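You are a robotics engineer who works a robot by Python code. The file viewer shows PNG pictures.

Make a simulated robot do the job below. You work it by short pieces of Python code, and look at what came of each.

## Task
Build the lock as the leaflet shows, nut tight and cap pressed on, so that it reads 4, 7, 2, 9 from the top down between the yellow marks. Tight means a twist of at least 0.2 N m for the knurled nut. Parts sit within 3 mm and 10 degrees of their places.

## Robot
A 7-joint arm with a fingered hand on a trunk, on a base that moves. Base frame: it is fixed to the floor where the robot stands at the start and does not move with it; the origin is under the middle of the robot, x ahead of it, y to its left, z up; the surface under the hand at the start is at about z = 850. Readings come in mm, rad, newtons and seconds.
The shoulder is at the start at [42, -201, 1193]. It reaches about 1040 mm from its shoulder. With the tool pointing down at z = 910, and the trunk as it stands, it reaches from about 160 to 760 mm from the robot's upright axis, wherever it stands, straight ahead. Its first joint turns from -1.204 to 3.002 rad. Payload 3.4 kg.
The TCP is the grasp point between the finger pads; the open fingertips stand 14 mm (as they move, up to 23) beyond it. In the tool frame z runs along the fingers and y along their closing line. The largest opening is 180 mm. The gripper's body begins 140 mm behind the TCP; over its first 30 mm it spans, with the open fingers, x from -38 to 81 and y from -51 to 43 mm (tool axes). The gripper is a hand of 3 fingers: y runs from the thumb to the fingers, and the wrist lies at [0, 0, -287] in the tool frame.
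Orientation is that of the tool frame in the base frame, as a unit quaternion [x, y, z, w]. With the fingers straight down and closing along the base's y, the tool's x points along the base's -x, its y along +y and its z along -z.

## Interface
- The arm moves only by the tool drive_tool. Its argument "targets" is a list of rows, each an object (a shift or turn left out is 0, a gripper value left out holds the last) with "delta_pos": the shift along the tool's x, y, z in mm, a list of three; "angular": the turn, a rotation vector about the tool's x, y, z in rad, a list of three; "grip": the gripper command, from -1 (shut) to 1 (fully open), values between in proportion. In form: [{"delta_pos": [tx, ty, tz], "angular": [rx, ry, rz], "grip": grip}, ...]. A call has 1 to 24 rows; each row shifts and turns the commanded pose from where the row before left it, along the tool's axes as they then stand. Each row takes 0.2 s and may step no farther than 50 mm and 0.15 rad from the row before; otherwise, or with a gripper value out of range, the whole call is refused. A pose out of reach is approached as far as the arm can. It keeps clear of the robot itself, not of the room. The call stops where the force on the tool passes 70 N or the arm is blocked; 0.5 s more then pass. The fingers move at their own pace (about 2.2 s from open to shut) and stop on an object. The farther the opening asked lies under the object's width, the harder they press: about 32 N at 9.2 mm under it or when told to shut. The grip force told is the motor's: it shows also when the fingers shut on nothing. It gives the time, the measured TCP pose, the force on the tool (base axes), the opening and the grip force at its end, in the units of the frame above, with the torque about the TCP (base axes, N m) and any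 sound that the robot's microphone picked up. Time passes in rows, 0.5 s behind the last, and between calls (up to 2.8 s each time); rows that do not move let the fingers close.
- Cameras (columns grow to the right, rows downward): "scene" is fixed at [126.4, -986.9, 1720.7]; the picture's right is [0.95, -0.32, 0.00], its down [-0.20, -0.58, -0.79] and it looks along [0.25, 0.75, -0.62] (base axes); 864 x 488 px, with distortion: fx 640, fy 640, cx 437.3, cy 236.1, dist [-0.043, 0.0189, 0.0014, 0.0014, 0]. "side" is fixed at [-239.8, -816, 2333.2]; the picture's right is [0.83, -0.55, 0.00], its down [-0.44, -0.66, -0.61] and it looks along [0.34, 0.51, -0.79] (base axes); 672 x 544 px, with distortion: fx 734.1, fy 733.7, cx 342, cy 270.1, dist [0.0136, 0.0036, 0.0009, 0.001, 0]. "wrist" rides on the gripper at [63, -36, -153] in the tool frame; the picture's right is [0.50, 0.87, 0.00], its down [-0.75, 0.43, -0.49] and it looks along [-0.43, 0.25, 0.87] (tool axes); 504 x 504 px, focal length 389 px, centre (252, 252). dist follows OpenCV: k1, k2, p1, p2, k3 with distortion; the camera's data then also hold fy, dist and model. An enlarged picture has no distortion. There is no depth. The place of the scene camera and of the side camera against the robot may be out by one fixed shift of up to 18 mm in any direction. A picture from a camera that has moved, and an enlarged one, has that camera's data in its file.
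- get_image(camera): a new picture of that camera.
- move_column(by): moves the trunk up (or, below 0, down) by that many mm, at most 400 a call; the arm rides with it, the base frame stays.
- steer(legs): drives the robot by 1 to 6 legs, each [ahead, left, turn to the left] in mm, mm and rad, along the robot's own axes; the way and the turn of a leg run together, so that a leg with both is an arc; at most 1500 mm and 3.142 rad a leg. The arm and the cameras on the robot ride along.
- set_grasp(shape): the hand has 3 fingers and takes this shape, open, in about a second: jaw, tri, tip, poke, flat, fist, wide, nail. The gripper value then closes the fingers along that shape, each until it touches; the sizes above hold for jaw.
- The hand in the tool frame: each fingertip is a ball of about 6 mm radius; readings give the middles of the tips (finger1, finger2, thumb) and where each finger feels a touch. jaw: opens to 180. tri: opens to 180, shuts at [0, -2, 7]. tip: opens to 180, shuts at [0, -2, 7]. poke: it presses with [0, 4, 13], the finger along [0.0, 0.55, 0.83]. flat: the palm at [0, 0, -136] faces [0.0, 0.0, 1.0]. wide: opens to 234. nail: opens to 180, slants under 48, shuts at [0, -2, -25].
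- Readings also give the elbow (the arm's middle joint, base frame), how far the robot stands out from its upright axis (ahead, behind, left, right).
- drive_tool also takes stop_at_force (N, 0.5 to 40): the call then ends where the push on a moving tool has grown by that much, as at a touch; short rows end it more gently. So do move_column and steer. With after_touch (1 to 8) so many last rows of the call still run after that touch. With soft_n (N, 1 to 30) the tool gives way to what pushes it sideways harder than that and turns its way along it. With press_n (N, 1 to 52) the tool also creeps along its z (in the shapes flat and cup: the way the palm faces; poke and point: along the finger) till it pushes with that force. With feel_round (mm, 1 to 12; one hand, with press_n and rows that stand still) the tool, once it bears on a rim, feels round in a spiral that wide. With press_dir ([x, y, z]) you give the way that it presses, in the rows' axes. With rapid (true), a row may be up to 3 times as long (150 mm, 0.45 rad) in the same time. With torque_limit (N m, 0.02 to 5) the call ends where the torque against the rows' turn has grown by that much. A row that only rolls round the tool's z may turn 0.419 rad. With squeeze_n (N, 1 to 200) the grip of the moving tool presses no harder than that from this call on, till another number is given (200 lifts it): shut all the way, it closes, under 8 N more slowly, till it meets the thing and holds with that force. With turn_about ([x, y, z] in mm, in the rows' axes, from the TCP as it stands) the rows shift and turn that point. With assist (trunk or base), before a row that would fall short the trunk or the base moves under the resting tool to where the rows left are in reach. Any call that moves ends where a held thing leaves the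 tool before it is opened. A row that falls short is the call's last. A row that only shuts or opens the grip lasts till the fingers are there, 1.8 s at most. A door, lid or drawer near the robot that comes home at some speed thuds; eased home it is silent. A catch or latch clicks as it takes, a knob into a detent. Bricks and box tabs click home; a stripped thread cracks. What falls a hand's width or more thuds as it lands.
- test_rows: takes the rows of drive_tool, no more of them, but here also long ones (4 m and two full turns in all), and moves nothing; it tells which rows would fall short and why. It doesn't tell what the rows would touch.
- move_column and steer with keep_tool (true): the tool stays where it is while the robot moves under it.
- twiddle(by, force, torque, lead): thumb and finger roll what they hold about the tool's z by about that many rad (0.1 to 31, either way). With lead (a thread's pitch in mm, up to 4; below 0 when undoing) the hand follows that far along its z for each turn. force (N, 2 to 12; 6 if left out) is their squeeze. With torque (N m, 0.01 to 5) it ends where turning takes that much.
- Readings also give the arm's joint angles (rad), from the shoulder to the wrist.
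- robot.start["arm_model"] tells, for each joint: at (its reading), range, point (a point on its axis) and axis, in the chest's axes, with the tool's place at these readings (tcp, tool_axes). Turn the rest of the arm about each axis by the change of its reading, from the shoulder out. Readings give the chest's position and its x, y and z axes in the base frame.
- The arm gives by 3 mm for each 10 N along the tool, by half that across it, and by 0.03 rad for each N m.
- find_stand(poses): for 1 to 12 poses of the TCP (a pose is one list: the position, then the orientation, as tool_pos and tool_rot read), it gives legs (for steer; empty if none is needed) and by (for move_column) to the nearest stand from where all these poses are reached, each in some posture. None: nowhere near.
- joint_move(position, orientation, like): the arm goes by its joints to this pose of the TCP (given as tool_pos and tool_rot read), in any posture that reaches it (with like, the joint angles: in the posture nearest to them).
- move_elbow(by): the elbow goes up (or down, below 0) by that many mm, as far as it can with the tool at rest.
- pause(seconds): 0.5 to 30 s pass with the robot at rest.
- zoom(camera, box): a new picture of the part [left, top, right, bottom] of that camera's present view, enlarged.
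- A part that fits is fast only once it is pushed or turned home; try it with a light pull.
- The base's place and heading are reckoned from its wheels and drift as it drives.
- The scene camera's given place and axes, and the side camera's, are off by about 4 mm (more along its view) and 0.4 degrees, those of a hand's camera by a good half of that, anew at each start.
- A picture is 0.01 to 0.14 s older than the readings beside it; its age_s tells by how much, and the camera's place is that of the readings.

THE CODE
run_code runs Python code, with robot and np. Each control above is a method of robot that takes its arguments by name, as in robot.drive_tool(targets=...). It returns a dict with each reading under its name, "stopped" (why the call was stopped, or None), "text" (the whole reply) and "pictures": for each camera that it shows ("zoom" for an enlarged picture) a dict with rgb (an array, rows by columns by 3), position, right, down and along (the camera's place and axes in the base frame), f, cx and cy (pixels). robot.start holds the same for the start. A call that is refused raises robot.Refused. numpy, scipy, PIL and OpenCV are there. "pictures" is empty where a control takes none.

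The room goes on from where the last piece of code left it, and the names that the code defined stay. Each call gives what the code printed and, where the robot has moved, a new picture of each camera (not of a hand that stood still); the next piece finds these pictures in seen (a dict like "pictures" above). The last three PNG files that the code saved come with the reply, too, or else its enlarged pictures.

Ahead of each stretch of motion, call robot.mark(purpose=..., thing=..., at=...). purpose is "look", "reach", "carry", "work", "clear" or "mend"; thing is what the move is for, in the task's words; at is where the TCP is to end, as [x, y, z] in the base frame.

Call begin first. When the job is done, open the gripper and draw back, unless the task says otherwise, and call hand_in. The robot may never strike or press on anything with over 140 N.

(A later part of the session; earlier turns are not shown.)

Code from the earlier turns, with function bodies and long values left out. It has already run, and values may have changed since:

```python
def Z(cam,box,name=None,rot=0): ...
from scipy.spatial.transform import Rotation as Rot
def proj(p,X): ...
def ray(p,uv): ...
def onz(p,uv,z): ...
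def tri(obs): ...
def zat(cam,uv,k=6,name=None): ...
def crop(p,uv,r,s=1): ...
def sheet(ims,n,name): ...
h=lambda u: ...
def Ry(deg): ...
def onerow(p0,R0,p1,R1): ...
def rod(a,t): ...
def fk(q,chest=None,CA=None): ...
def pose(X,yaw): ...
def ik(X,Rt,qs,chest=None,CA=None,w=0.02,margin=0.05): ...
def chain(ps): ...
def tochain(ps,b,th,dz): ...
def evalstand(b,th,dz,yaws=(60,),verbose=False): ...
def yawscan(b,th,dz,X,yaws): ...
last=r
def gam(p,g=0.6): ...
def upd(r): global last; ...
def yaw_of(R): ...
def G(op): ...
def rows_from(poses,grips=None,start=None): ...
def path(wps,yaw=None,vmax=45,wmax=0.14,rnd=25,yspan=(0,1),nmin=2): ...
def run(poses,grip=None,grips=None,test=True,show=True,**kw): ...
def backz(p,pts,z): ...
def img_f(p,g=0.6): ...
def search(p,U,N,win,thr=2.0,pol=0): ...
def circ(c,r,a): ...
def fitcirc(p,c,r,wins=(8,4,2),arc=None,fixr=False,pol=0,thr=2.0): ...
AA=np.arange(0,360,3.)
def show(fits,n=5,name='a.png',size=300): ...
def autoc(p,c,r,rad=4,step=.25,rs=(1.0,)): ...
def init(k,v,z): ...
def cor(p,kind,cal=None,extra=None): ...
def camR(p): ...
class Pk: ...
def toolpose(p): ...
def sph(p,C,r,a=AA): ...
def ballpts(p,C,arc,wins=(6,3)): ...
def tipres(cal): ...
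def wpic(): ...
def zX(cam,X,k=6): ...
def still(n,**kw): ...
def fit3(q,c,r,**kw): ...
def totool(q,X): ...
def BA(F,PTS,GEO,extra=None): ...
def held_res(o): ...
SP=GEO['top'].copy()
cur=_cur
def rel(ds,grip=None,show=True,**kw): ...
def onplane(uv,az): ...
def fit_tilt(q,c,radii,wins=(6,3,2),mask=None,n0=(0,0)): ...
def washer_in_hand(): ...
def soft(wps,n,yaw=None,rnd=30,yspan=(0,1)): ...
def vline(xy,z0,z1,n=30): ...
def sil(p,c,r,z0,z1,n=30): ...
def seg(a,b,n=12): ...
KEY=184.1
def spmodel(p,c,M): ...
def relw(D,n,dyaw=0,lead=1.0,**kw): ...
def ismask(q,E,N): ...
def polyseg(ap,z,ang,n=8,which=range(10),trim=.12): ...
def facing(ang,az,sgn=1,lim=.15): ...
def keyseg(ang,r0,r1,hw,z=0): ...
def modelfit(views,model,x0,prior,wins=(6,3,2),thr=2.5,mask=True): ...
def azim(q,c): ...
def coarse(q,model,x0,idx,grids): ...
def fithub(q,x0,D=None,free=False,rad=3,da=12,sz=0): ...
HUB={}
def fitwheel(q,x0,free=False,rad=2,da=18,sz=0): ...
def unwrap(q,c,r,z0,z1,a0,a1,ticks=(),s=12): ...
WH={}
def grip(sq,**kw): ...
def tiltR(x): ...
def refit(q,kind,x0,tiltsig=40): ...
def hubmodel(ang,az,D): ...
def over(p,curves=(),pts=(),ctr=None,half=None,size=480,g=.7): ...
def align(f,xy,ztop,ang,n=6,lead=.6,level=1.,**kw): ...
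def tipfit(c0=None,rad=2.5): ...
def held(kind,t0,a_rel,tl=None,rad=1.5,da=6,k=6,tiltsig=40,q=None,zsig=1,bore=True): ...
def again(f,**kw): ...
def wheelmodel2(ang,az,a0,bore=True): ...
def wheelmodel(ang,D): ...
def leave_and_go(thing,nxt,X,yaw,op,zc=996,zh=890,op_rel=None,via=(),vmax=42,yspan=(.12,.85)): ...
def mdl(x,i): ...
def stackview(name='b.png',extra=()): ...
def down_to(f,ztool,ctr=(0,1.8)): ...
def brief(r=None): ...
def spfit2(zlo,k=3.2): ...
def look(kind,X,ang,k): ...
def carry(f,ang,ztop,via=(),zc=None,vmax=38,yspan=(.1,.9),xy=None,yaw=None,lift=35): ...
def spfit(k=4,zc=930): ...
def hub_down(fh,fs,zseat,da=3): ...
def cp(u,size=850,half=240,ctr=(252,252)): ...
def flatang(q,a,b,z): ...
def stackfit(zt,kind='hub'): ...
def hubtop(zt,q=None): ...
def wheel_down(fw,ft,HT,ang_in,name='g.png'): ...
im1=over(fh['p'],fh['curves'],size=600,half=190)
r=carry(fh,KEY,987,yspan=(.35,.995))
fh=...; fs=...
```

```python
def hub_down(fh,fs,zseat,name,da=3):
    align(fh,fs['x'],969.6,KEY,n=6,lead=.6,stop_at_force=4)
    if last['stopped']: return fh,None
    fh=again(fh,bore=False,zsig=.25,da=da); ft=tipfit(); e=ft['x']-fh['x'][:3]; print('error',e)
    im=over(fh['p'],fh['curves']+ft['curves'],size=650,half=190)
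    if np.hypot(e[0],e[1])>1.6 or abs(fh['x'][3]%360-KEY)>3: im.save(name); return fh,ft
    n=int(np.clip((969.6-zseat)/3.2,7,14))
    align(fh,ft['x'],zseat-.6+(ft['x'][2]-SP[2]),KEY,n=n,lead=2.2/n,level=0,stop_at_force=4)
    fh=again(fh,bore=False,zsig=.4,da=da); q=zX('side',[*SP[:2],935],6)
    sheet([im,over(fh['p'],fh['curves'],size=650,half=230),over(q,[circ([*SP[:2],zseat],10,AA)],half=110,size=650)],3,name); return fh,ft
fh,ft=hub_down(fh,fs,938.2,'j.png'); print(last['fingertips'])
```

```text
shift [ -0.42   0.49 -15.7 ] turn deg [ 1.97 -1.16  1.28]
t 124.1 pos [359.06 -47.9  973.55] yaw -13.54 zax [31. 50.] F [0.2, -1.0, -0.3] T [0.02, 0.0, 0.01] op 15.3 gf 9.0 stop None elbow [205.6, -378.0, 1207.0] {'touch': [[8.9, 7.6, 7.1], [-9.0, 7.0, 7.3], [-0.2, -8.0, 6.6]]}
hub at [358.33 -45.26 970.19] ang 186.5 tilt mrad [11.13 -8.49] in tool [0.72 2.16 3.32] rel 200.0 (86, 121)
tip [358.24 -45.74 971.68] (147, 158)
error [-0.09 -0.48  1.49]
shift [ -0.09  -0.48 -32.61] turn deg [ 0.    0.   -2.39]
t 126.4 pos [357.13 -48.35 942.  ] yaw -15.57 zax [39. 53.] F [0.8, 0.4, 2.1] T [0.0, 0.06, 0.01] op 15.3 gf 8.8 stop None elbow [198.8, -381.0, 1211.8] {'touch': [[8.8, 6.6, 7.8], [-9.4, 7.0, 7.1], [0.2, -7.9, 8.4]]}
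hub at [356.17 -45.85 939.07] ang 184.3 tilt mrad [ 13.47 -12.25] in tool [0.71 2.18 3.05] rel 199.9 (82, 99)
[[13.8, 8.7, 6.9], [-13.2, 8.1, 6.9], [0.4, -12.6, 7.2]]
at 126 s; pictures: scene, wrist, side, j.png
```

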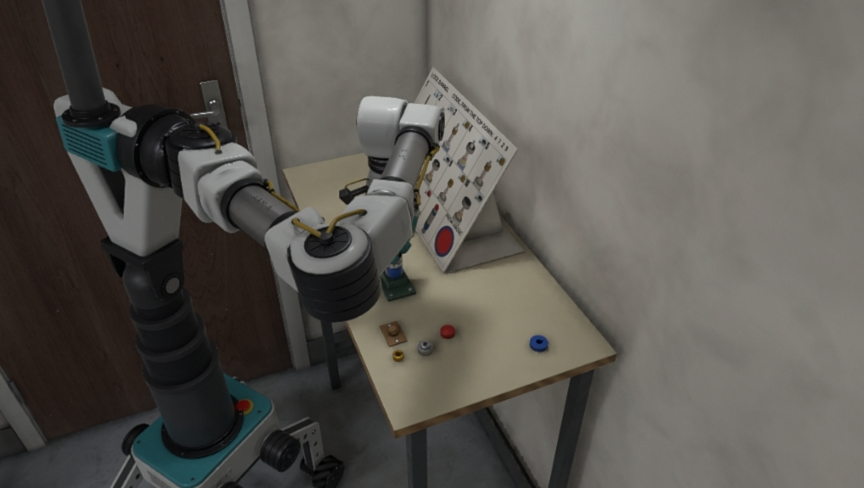

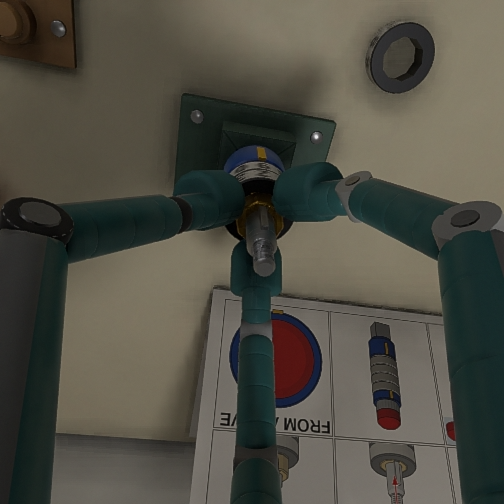

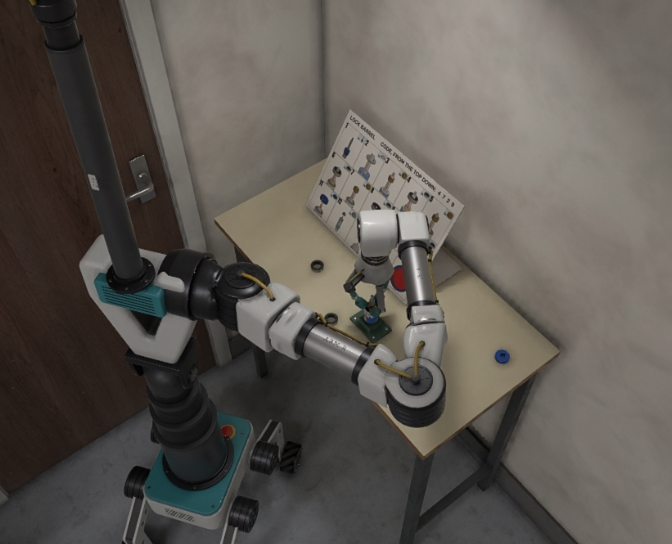

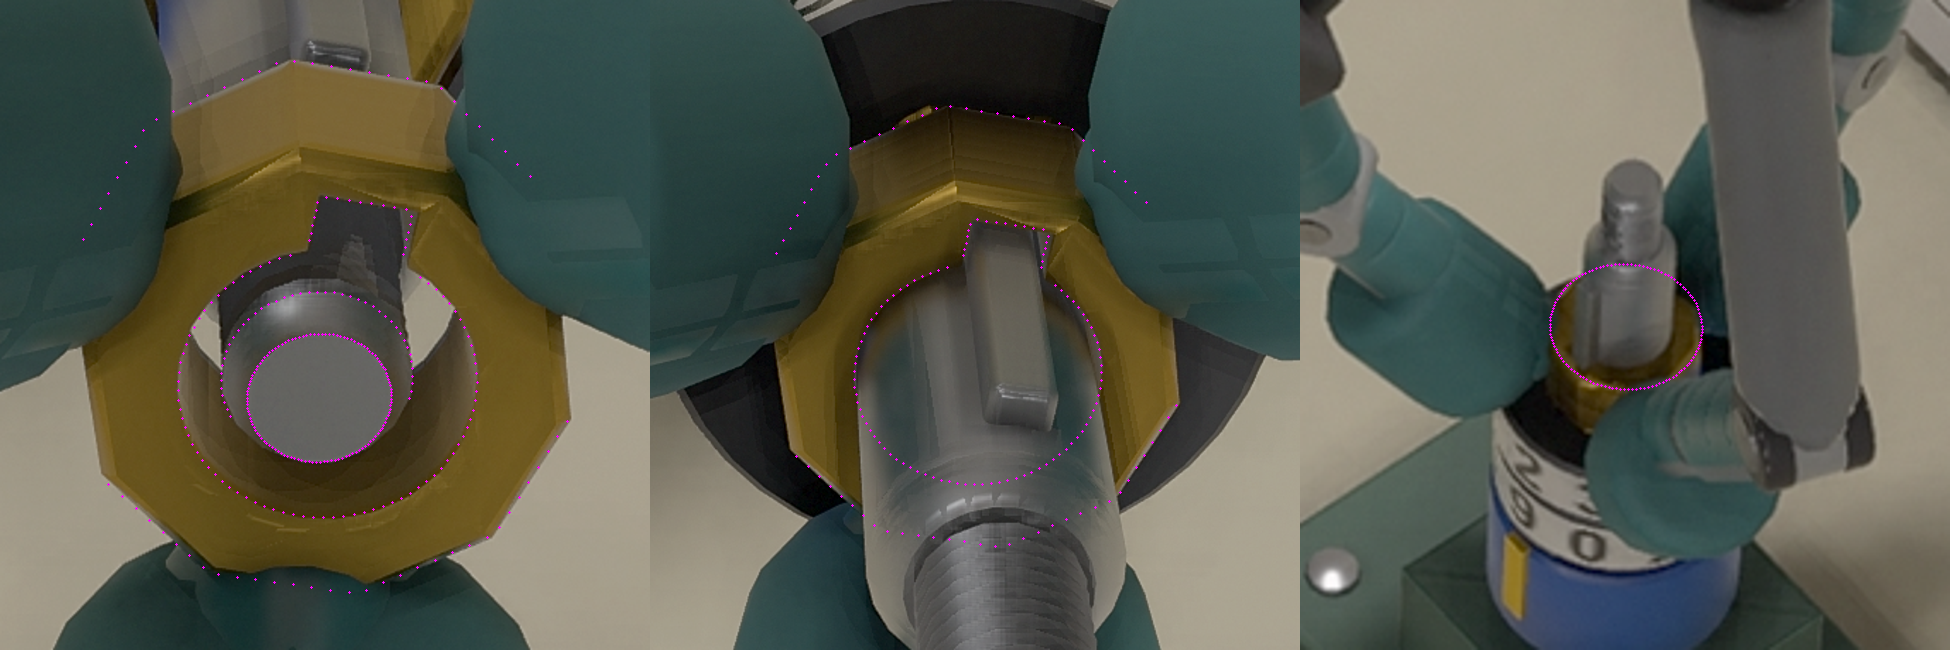

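```python
w_=WH['whC']; w_[2]=861
leave_and_go('third hub','wheel for the 7',w_,45,46,op_rel=40,yspan=(.06,.7))
fw=look('wheel',w_,218.2,5)
qs,qd=stackview('e.png')
over(fw['p'],fw['curves'],size=650).save('f.png')
```

```text
t 130.9 pos [346.7  173.97 889.08] yaw 44.93 zax [-1. -2.] F [0.3, 0.5, -0.2] T [0.02, -0.02, -0.02] op 45.4 gf 0.0 stop None elbow [406.4, -174.1, 1159.2] {}
wheel at [346.75 174.29 859.31] ang 218.3 tilt mrad [-1.25  1.03] in tool [-0.68 -0.26 29.14] rel 173.4 (208, 239)
at 131 s; pictures: scene, wrist, side, e.png, f.png
```

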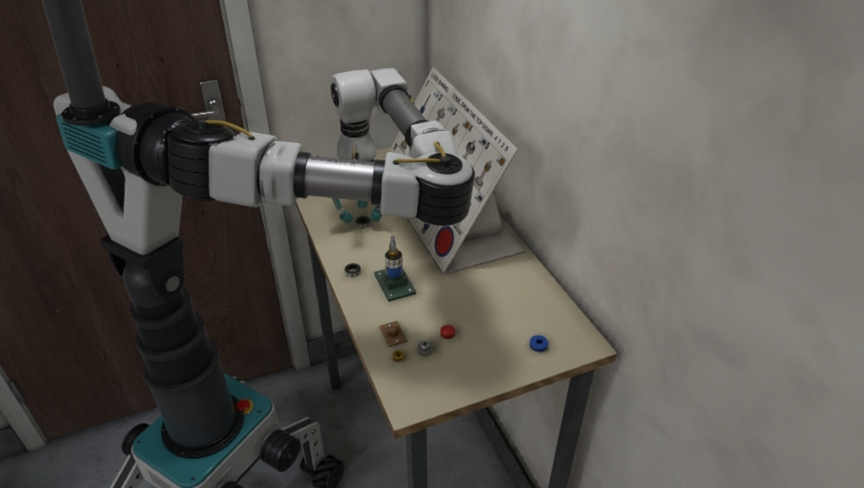

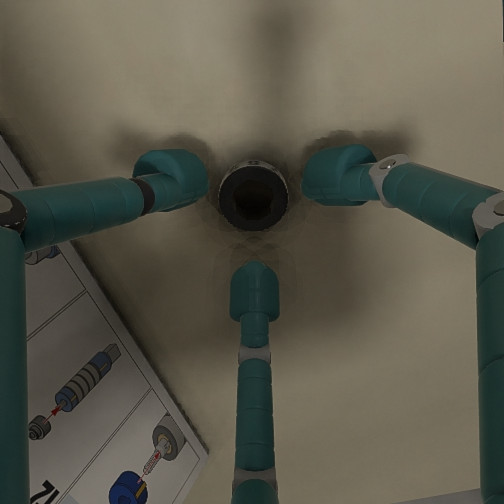

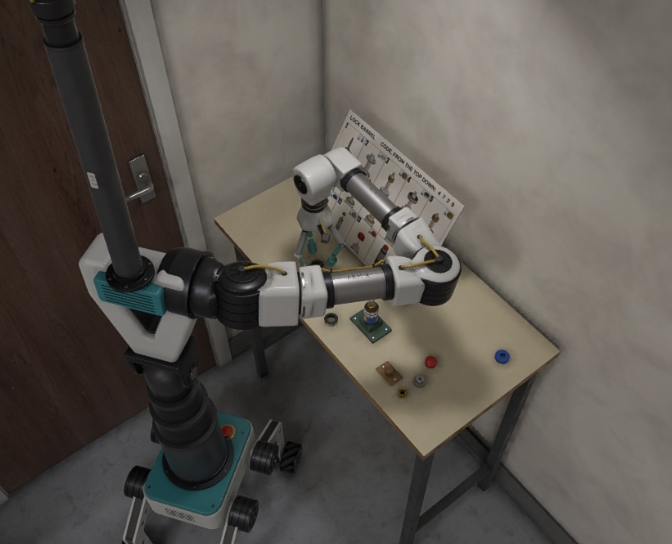

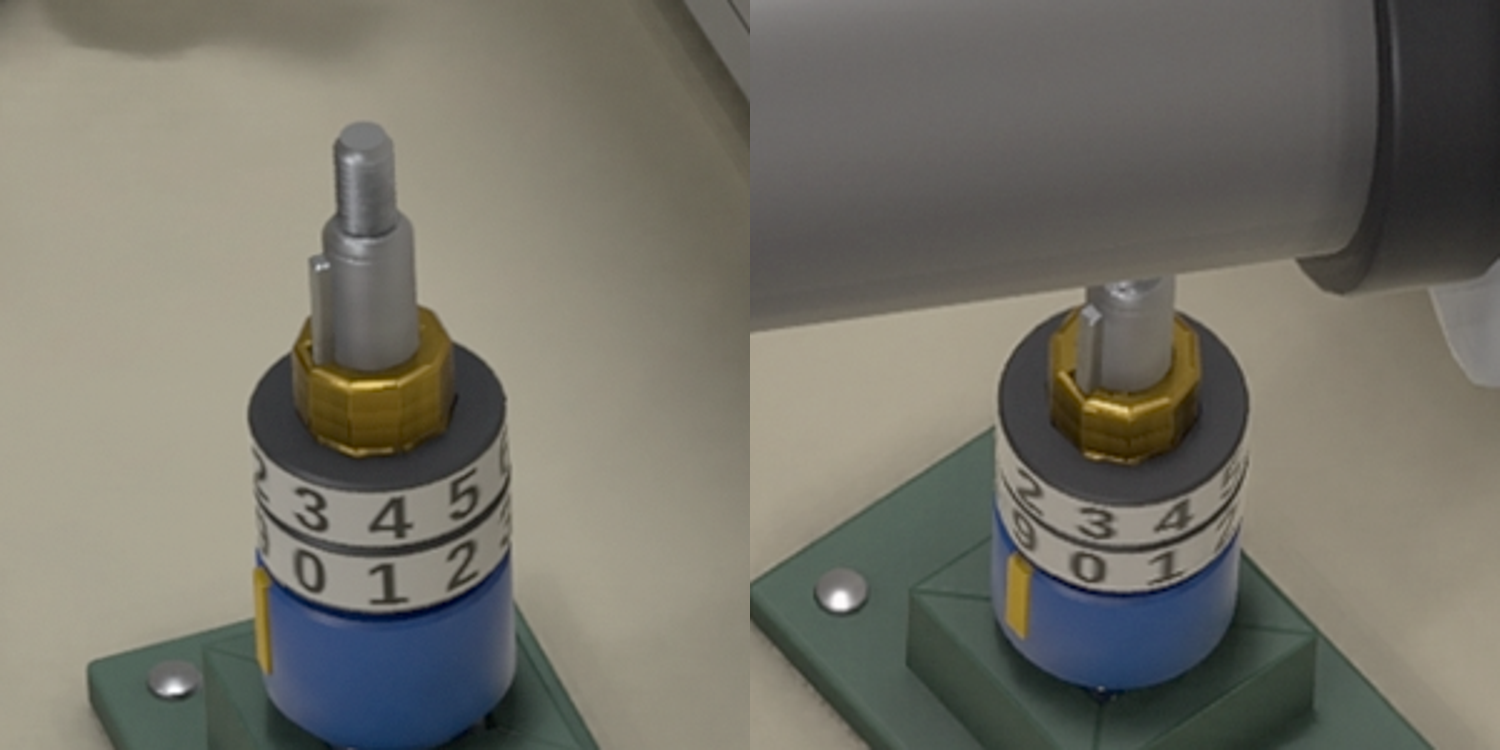

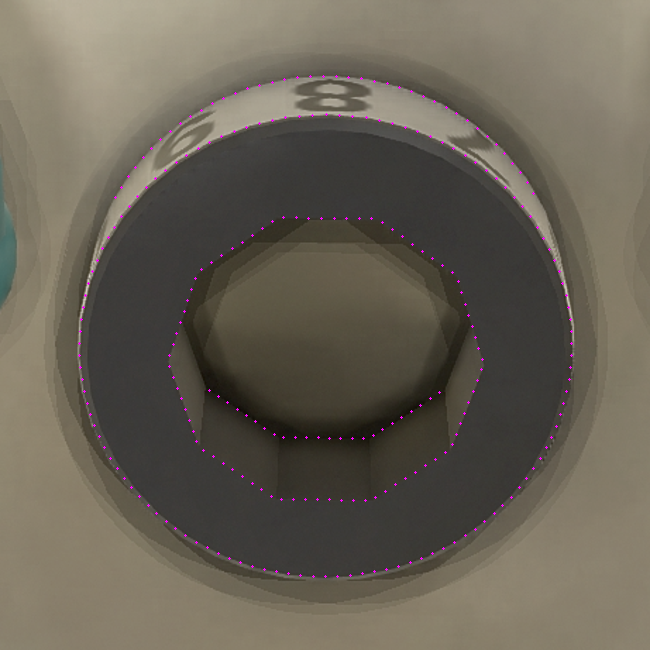

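```python
down_to(fw,4.2,(.3,1.3))
robot.mark(purpose="work",thing="grip the wheel for the 7",at=[346.5,174.,865.])
grip(11)
fw=held('wheel',[.5,1.5,3.6],fw['a'],rad=2,da=6,k=4.5); im1=over(fw['p'],fw['curves'],size=600)
r=None
if last['grasp_force']>8 and 26<last['opening']<34 and fw['n'][0]>140:
    robot.mark(purpose="carry",thing="wheel for the 7",at=[float(SP[0]),float(SP[1]),941])
    r=carry(fw,184.0,987,yspan=(.3,.97))
if r:
    fw=held('wheel',fw['t'],fw['a'],tl=fw['tl'],rad=1.5,da=3,tiltsig=20,k=4.5); ft=tipfit(); fg=hubtop(938.2)
    sheet([im1,over(fw['p'],fw['curves']+ft['curves'],size=600),over(fg['p'],fg['curves'],ctr=(252,252),half=200,size=600)],3,'k.png')
else: im1.save('k.png')
```

```text
t 132.4 pos [350.03 173.16 864.92] yaw 44.93 zax [ 0. -3.] F [0.4, 0.2, 0.5] T [0.02, 0.0, 0.0] op 45.3 gf 0.1 stop None elbow [405.8, -175.0, 1148.9] {}
t 133.3 pos [350.38 172.84 865.35] yaw 44.92 zax [ 2. -3.] F [0.3, -0.3, 2.1] T [-0.09, -0.02, 0.0] op 27.9 gf 7.7 stop None elbow [405.8, -175.0, 1148.9] {'mean force': [0.36, -0.1, 1.48], 'touch': [[15.4, 9.5, 9.1], [-14.9, 9.3, 8.4], [0.7, -18.5, 11.4]]}
wheel at [348.74 173.21 861.11] ang 219.3 tilt mrad [-3.77  2.85] in tool [0.34 1.39 4.38] rel 174.4 (175, 200)
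at 133 s; pictures: scene, wrist, side, k.png
```

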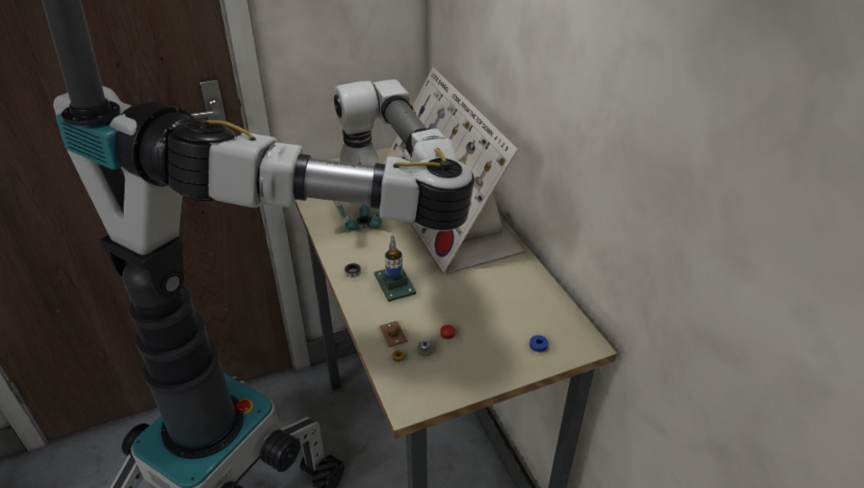

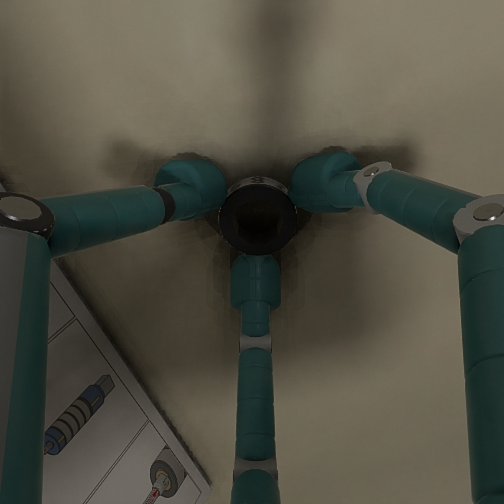

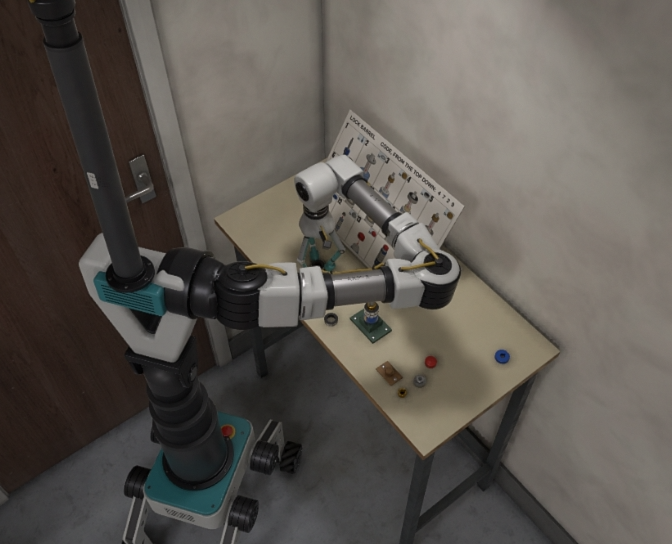

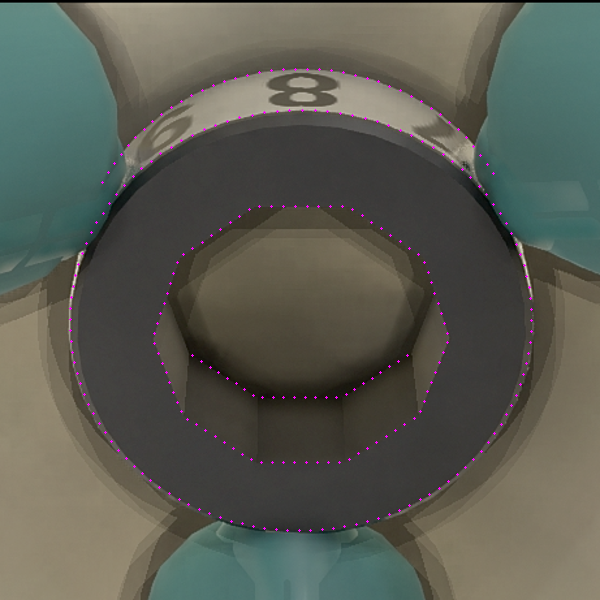

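```python
robot.mark(purpose="carry",thing="wheel for the 7",at=[float(SP[0]),float(SP[1]),941])
rel([(0,0,-.5),(0,0,-1.5),(0,0,-4)])
fw=held('wheel',[.5,1.5,3.6],fw['a'],rad=2,da=6,k=4.5); im1=over(fw['p'],fw['curves'],size=600)
r=None
if last['grasp_force']>8 and 26<last['opening']<34 and fw['n'][0]>140:
    r=carry(fw,184.0,987,yspan=(.3,.97),lift=25)
if r:
    fw=held('wheel',fw['t'],fw['a'],tl=fw['tl'],rad=1.5,da=3,tiltsig=20,k=4.5); ft=tipfit(); fg=hubtop(938.2)
    sheet([im1,over(fw['p'],fw['curves']+ft['curves'],size=600),over(fg['p'],fg['curves'],ctr=(252,252),half=200,size=600)],3,'l.png')
else: im1.save('l.png')
```

```text
t 134.4 pos [349.35 172.76 870.29] yaw 44.90 zax [ 0. -3.] F [0.1, 0.0, -0.1] T [-0.01, 0.0, -0.03] op 31.7 gf 7.6 stop None elbow [403.6, -174.5, 1150.6] {'touch': [[15.2, 7.6, 6.6], [-15.2, 9.8, 7.7], [0.8, -15.7, 6.4]]}
wheel at [348.36 172.55 867.65] ang 219.0 tilt mrad [-19.45  -9.83] in tool [0.64 1.11 3.22] rel 174.1 (184, 200)
at 134 s; pictures: scene, wrist, side, l.png
```

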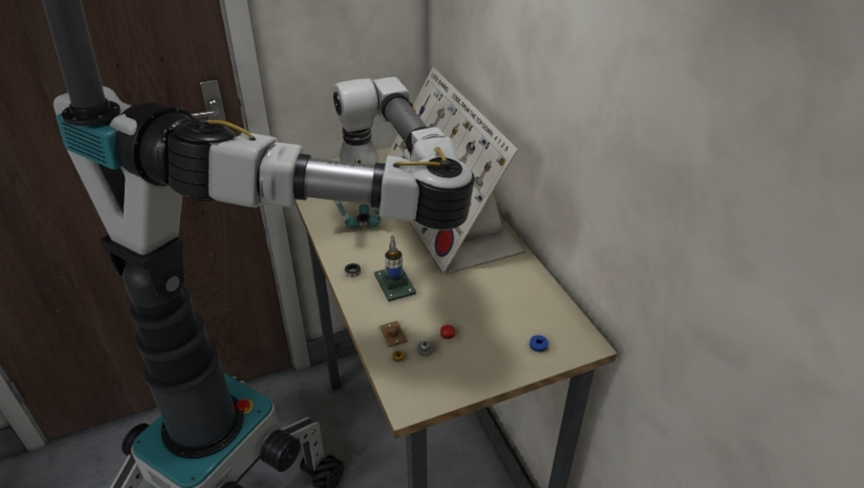

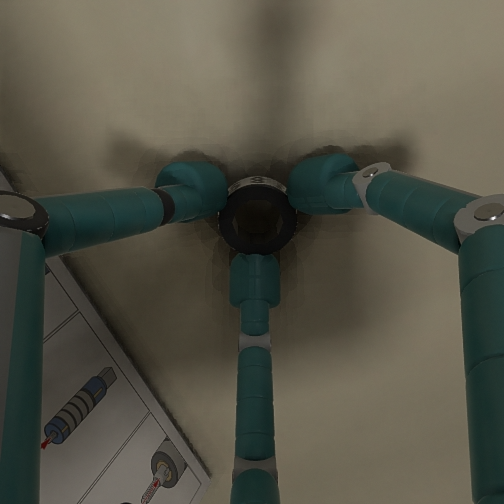

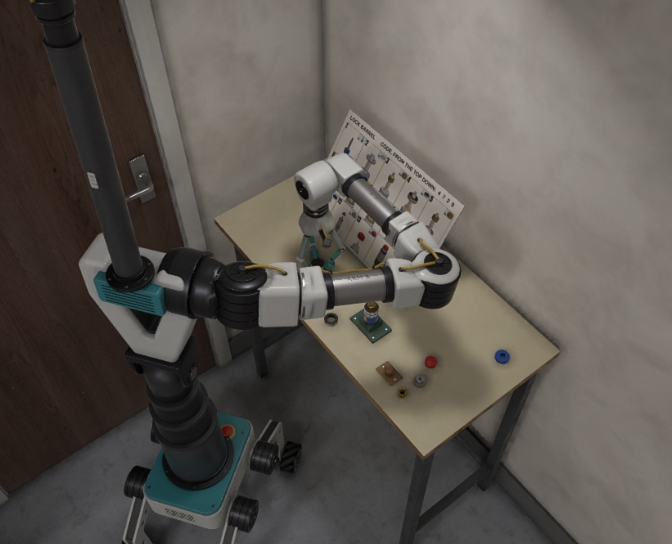

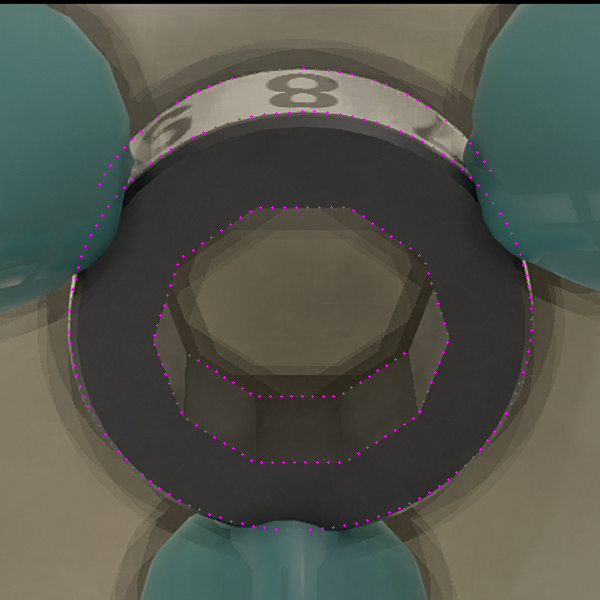

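```python
r=carry(fw,184.0,987,yspan=(.3,.97),lift=25,vmax=32)
if r:
    fw=held('wheel',fw['t'],fw['a'],tl=fw['tl'],rad=1.5,da=3,tiltsig=20,k=4.5); ft=tipfit(); fg=hubtop(938.2)
    sheet([over(fw['p'],fw['curves']+ft['curves'],size=700),over(fg['p'],fg['curves'],ctr=(252,252),half=200,size=700)],2,'m.png')
```

```text
t 137.1 pos [359.8  -48.79 990.43] yaw 10.04 zax [ 2. 18.] F [-0.5, 0.1, 0.3] T [0.01, -0.02, 0.0] op 31.0 gf 7.3 stop None elbow [222.1, -373.5, 1207.5] {'touch': [[15.2, 7.9, 7.3], [-14.4, 8.7, 7.4], [1.2, -15.9, 7.0]]}
wheel at [358.9  -47.9  987.65] ang 185.3 tilt mrad [7.68 2.36] in tool [1.08 0.74 2.52] rel 175.2 (183, 205)
tip [360.26 -46.24 971.64] (147, 159)
hub on spindle [359.77 -46.29 938.2  183.95] [0.03 0.02 0.01 0.56] (77, 87)
at 137 s; pictures: scene, wrist, side, m.png
```

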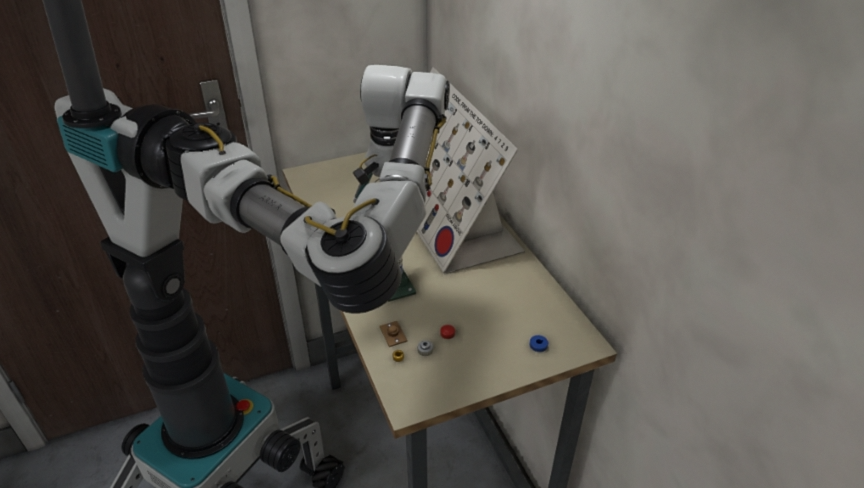

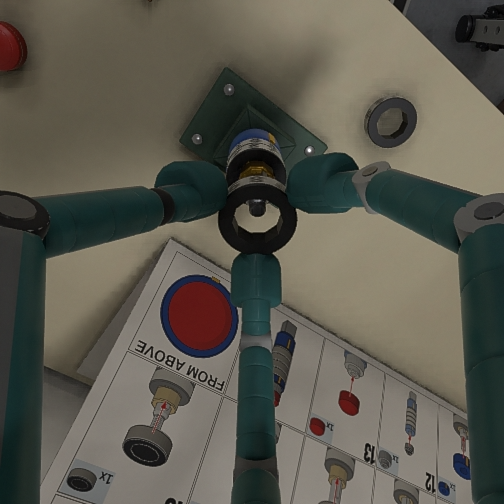

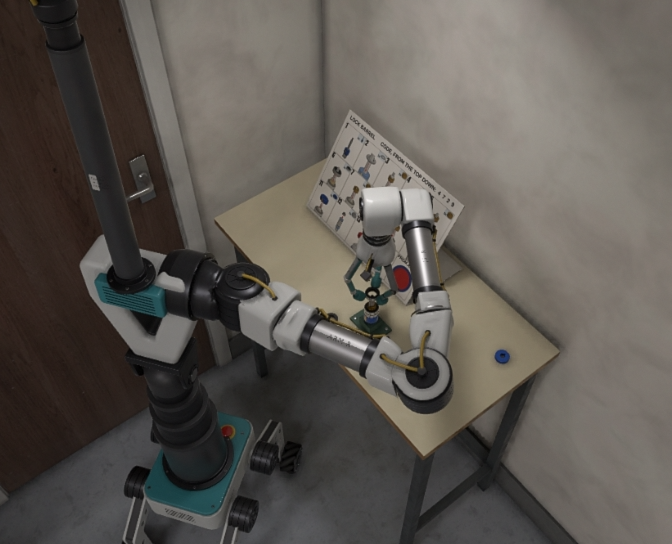

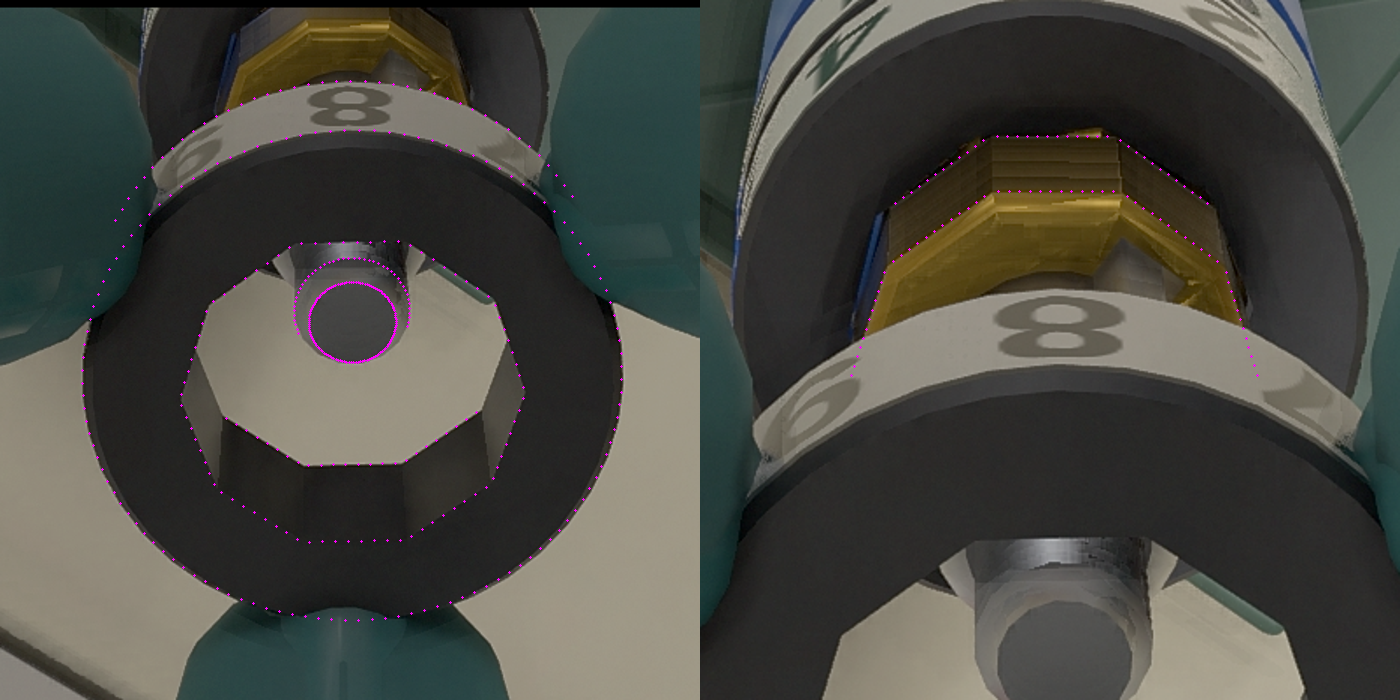

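```python
fw=wheel_down(fw,ft,938.4,184.0,'n.png')
```

```text
shift [  1.36   1.66 -36.15] turn deg [-0.44 -0.13 -1.34]
t 139.1 pos [361.4  -45.36 953.96] yaw 8.66 zax [ 6. 13.] F [0.1, -0.2, 0.0] T [0.0, 0.0, -0.01] op 30.7 gf 7.4 stop None elbow [221.5, -372.3, 1213.7] {'touch': [[16.2, 8.2, 7.3], [-15.7, 8.0, 6.4], [1.4, -15.7, 7.0]]}
wheel at [360.25 -44.94 951.26] ang 183.5 tilt mrad [ 5.7  -5.36] in tool [1.   0.51 2.36] rel 174.7 (151, 174)
spindle [359.06 -46.33 971.81] [0.16 0.13 0.38] (128, 144)
error [-1.19 -1.38 20.55]
at 139 s; pictures: scene, wrist, side, n.png
```

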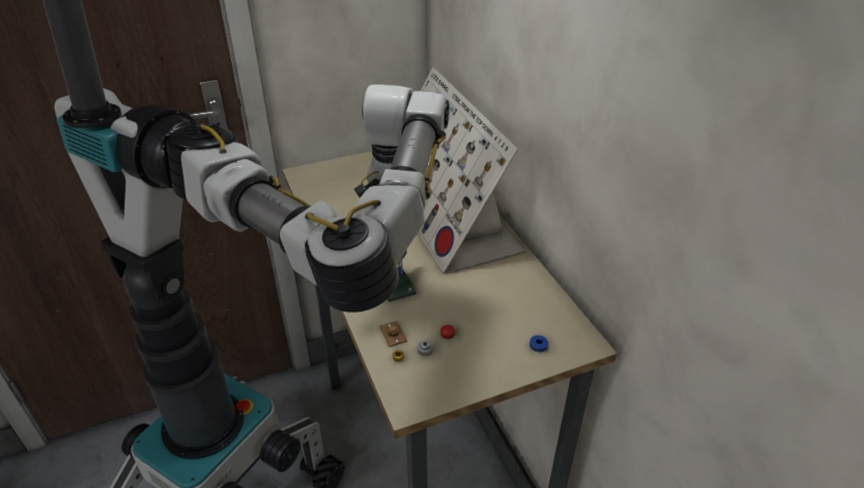

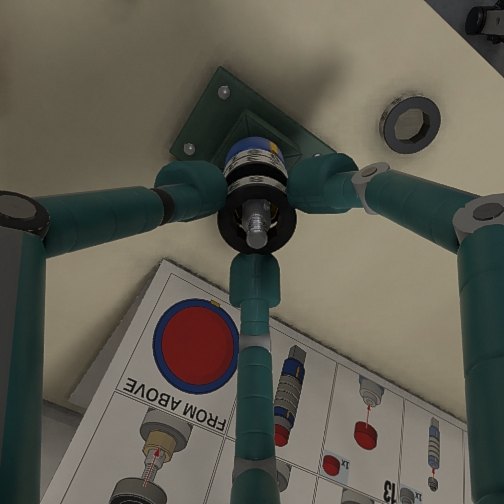

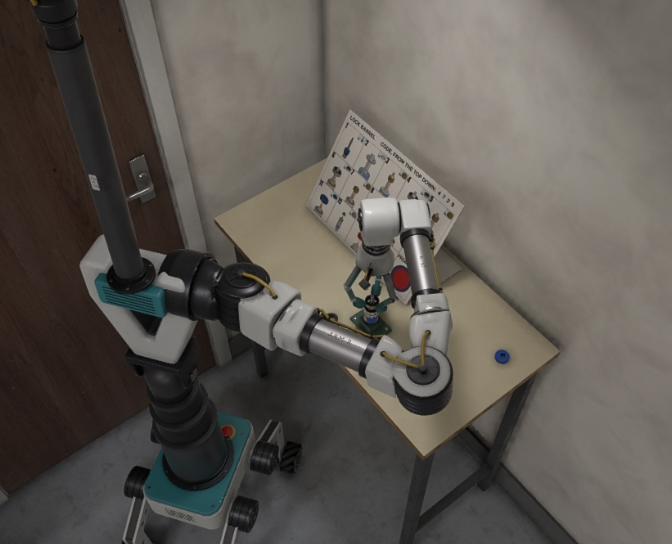

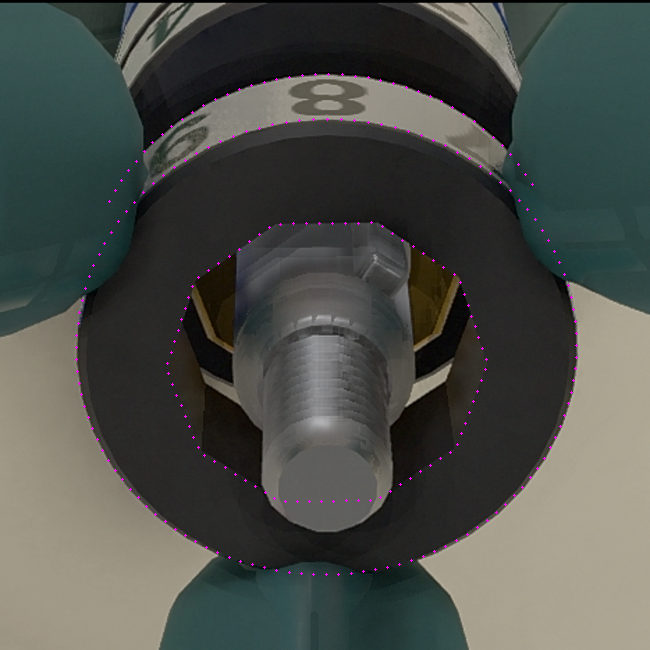

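```python
def wheel_home(fw,HT,ang_in,name):
    fs=spfit2(HT+13); e=fs['x']-fw['x'][:3]; print('error',e)
    tp,Rt=toolpose(fw['p']); R=Rot.from_matrix(Rt); x=fw['x']; Dz=HT-1+(fs['x'][2]-SP[2])-x[2]
    sz=[.0,.04,.12,.22,.38,.58,.77,.91,1]; sl=[.5,1,1,1,1,1,1,1,1]; an=[ang_in]*5+list(np.linspace(ang_in,184.,4)[1:])+[184.]; poses=[]
    for a,b,c in zip(sz,sl,an):
        Rc=Rot.from_euler('z',(c-x[3]+180)%360-180,degrees=True); poses.append((x[:3]+[e[0]*b,e[1]*b,Dz*a]+Rc.apply(tp-x[:3]),Rc*R))
    upd(robot.drive_tool(targets=rows_from(poses,start=(tp,R)),stop_at_force=4)); brief()
    fw=again(fw,k=4.5,bore=False,zsig=.4); q=zX('side',[*SP[:2],935],6)
    sheet([over(fw['p'],fw['curves'],size=700),over(q,[circ([*SP[:2],HT-1],17,AA)],half=110,size=700)],2,name); return fw
fw=wheel_home(fw,938.4,184.,'o.png')
```

```text
spindle [359.07 -46.32 971.79] [0.16 0.13 0.38] (128, 145)
error [-1.18 -1.38 20.53]
t 141.2 pos [359.85 -46.43 941.6 ] yaw 9.14 zax [ 3. 14.] F [-0.3, -0.2, 2.6] T [-0.02, 0.02, 0.02] op 30.8 gf 7.8 stop None elbow [216.8, -373.6, 1212.5] {'touch': [[15.9, 7.7, 7.1], [-15.1, 7.4, 6.3], [1.6, -16.3, 6.3]]}
wheel at [358.05 -46.51 939.89] ang 183.6 tilt mrad [ 1.91 -0.  ] in tool [0.97 0.58 2.11] rel 174.5 (143, 176)
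at 141 s; pictures: scene, wrist, side, o.png
```

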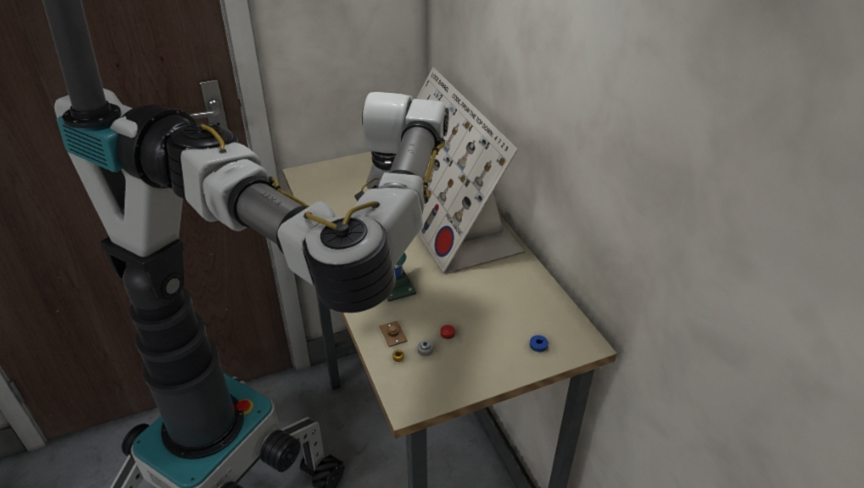

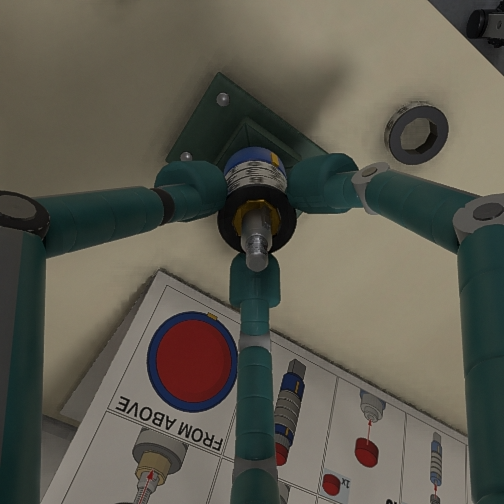

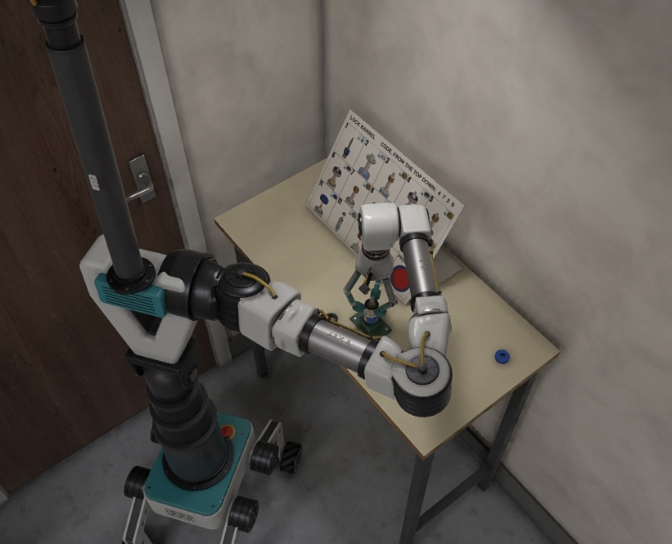

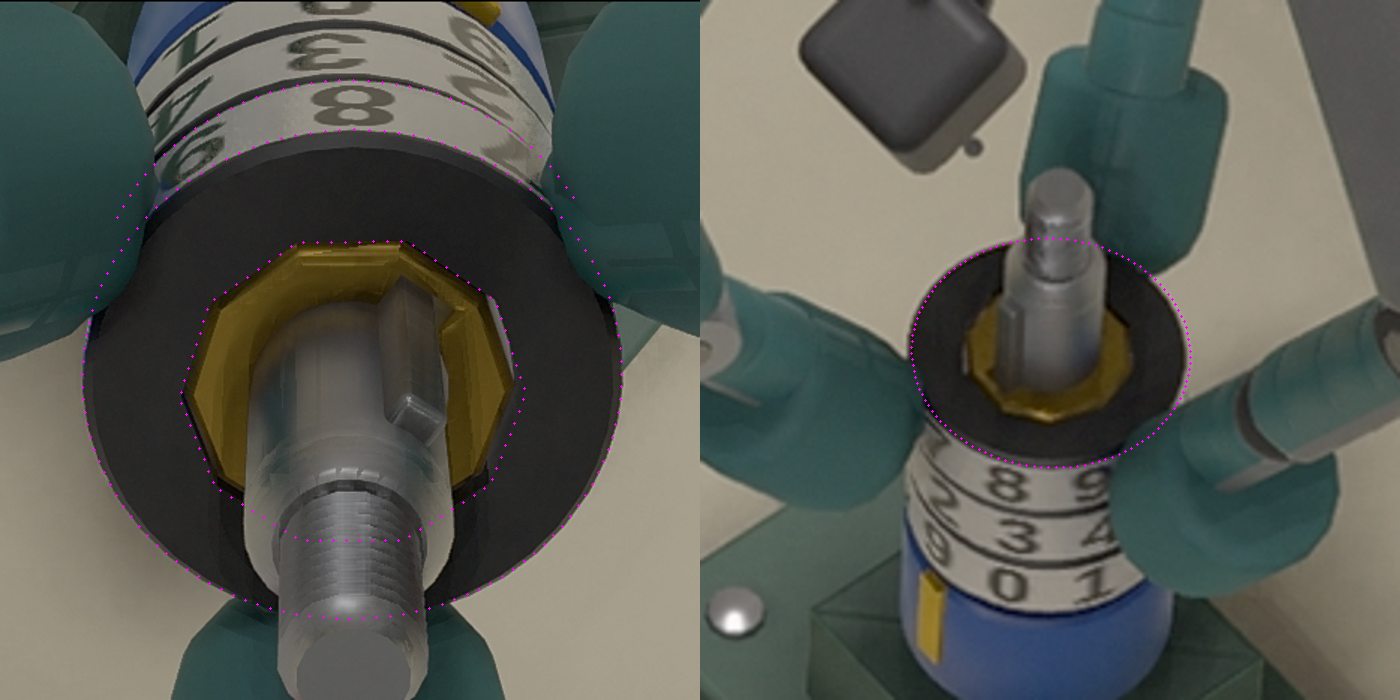

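```python
hb=HUB['hubA'].copy(); hb[3]%=360
leave_and_go('wheel for the 7','fourth hub',hb,13.7,32,op_rel=44)
fh=look('hub',hb,hb[3],6)
qs,qd=stackview('e.png')
over(fh['p'],fh['curves'],size=650).save('f.png')
```

```text
t 145.6 pos [ 311.55 -240.9   888.98] yaw 13.54 zax [ 0. -1.] F [0.3, -0.8, 0.1] T [0.01, 0.03, -0.01] op 32.6 gf 0.1 stop None elbow [-4.2, -412.4, 1190.6] {}
hub at [ 311.23 -239.62  861.31] ang 355.3 tilt mrad [-0.62  0.92] in tool [-0.63  1.72 28.45] rel 341.8 (138, 188)
at 146 s; pictures: scene, wrist, side, e.png, f.png
```

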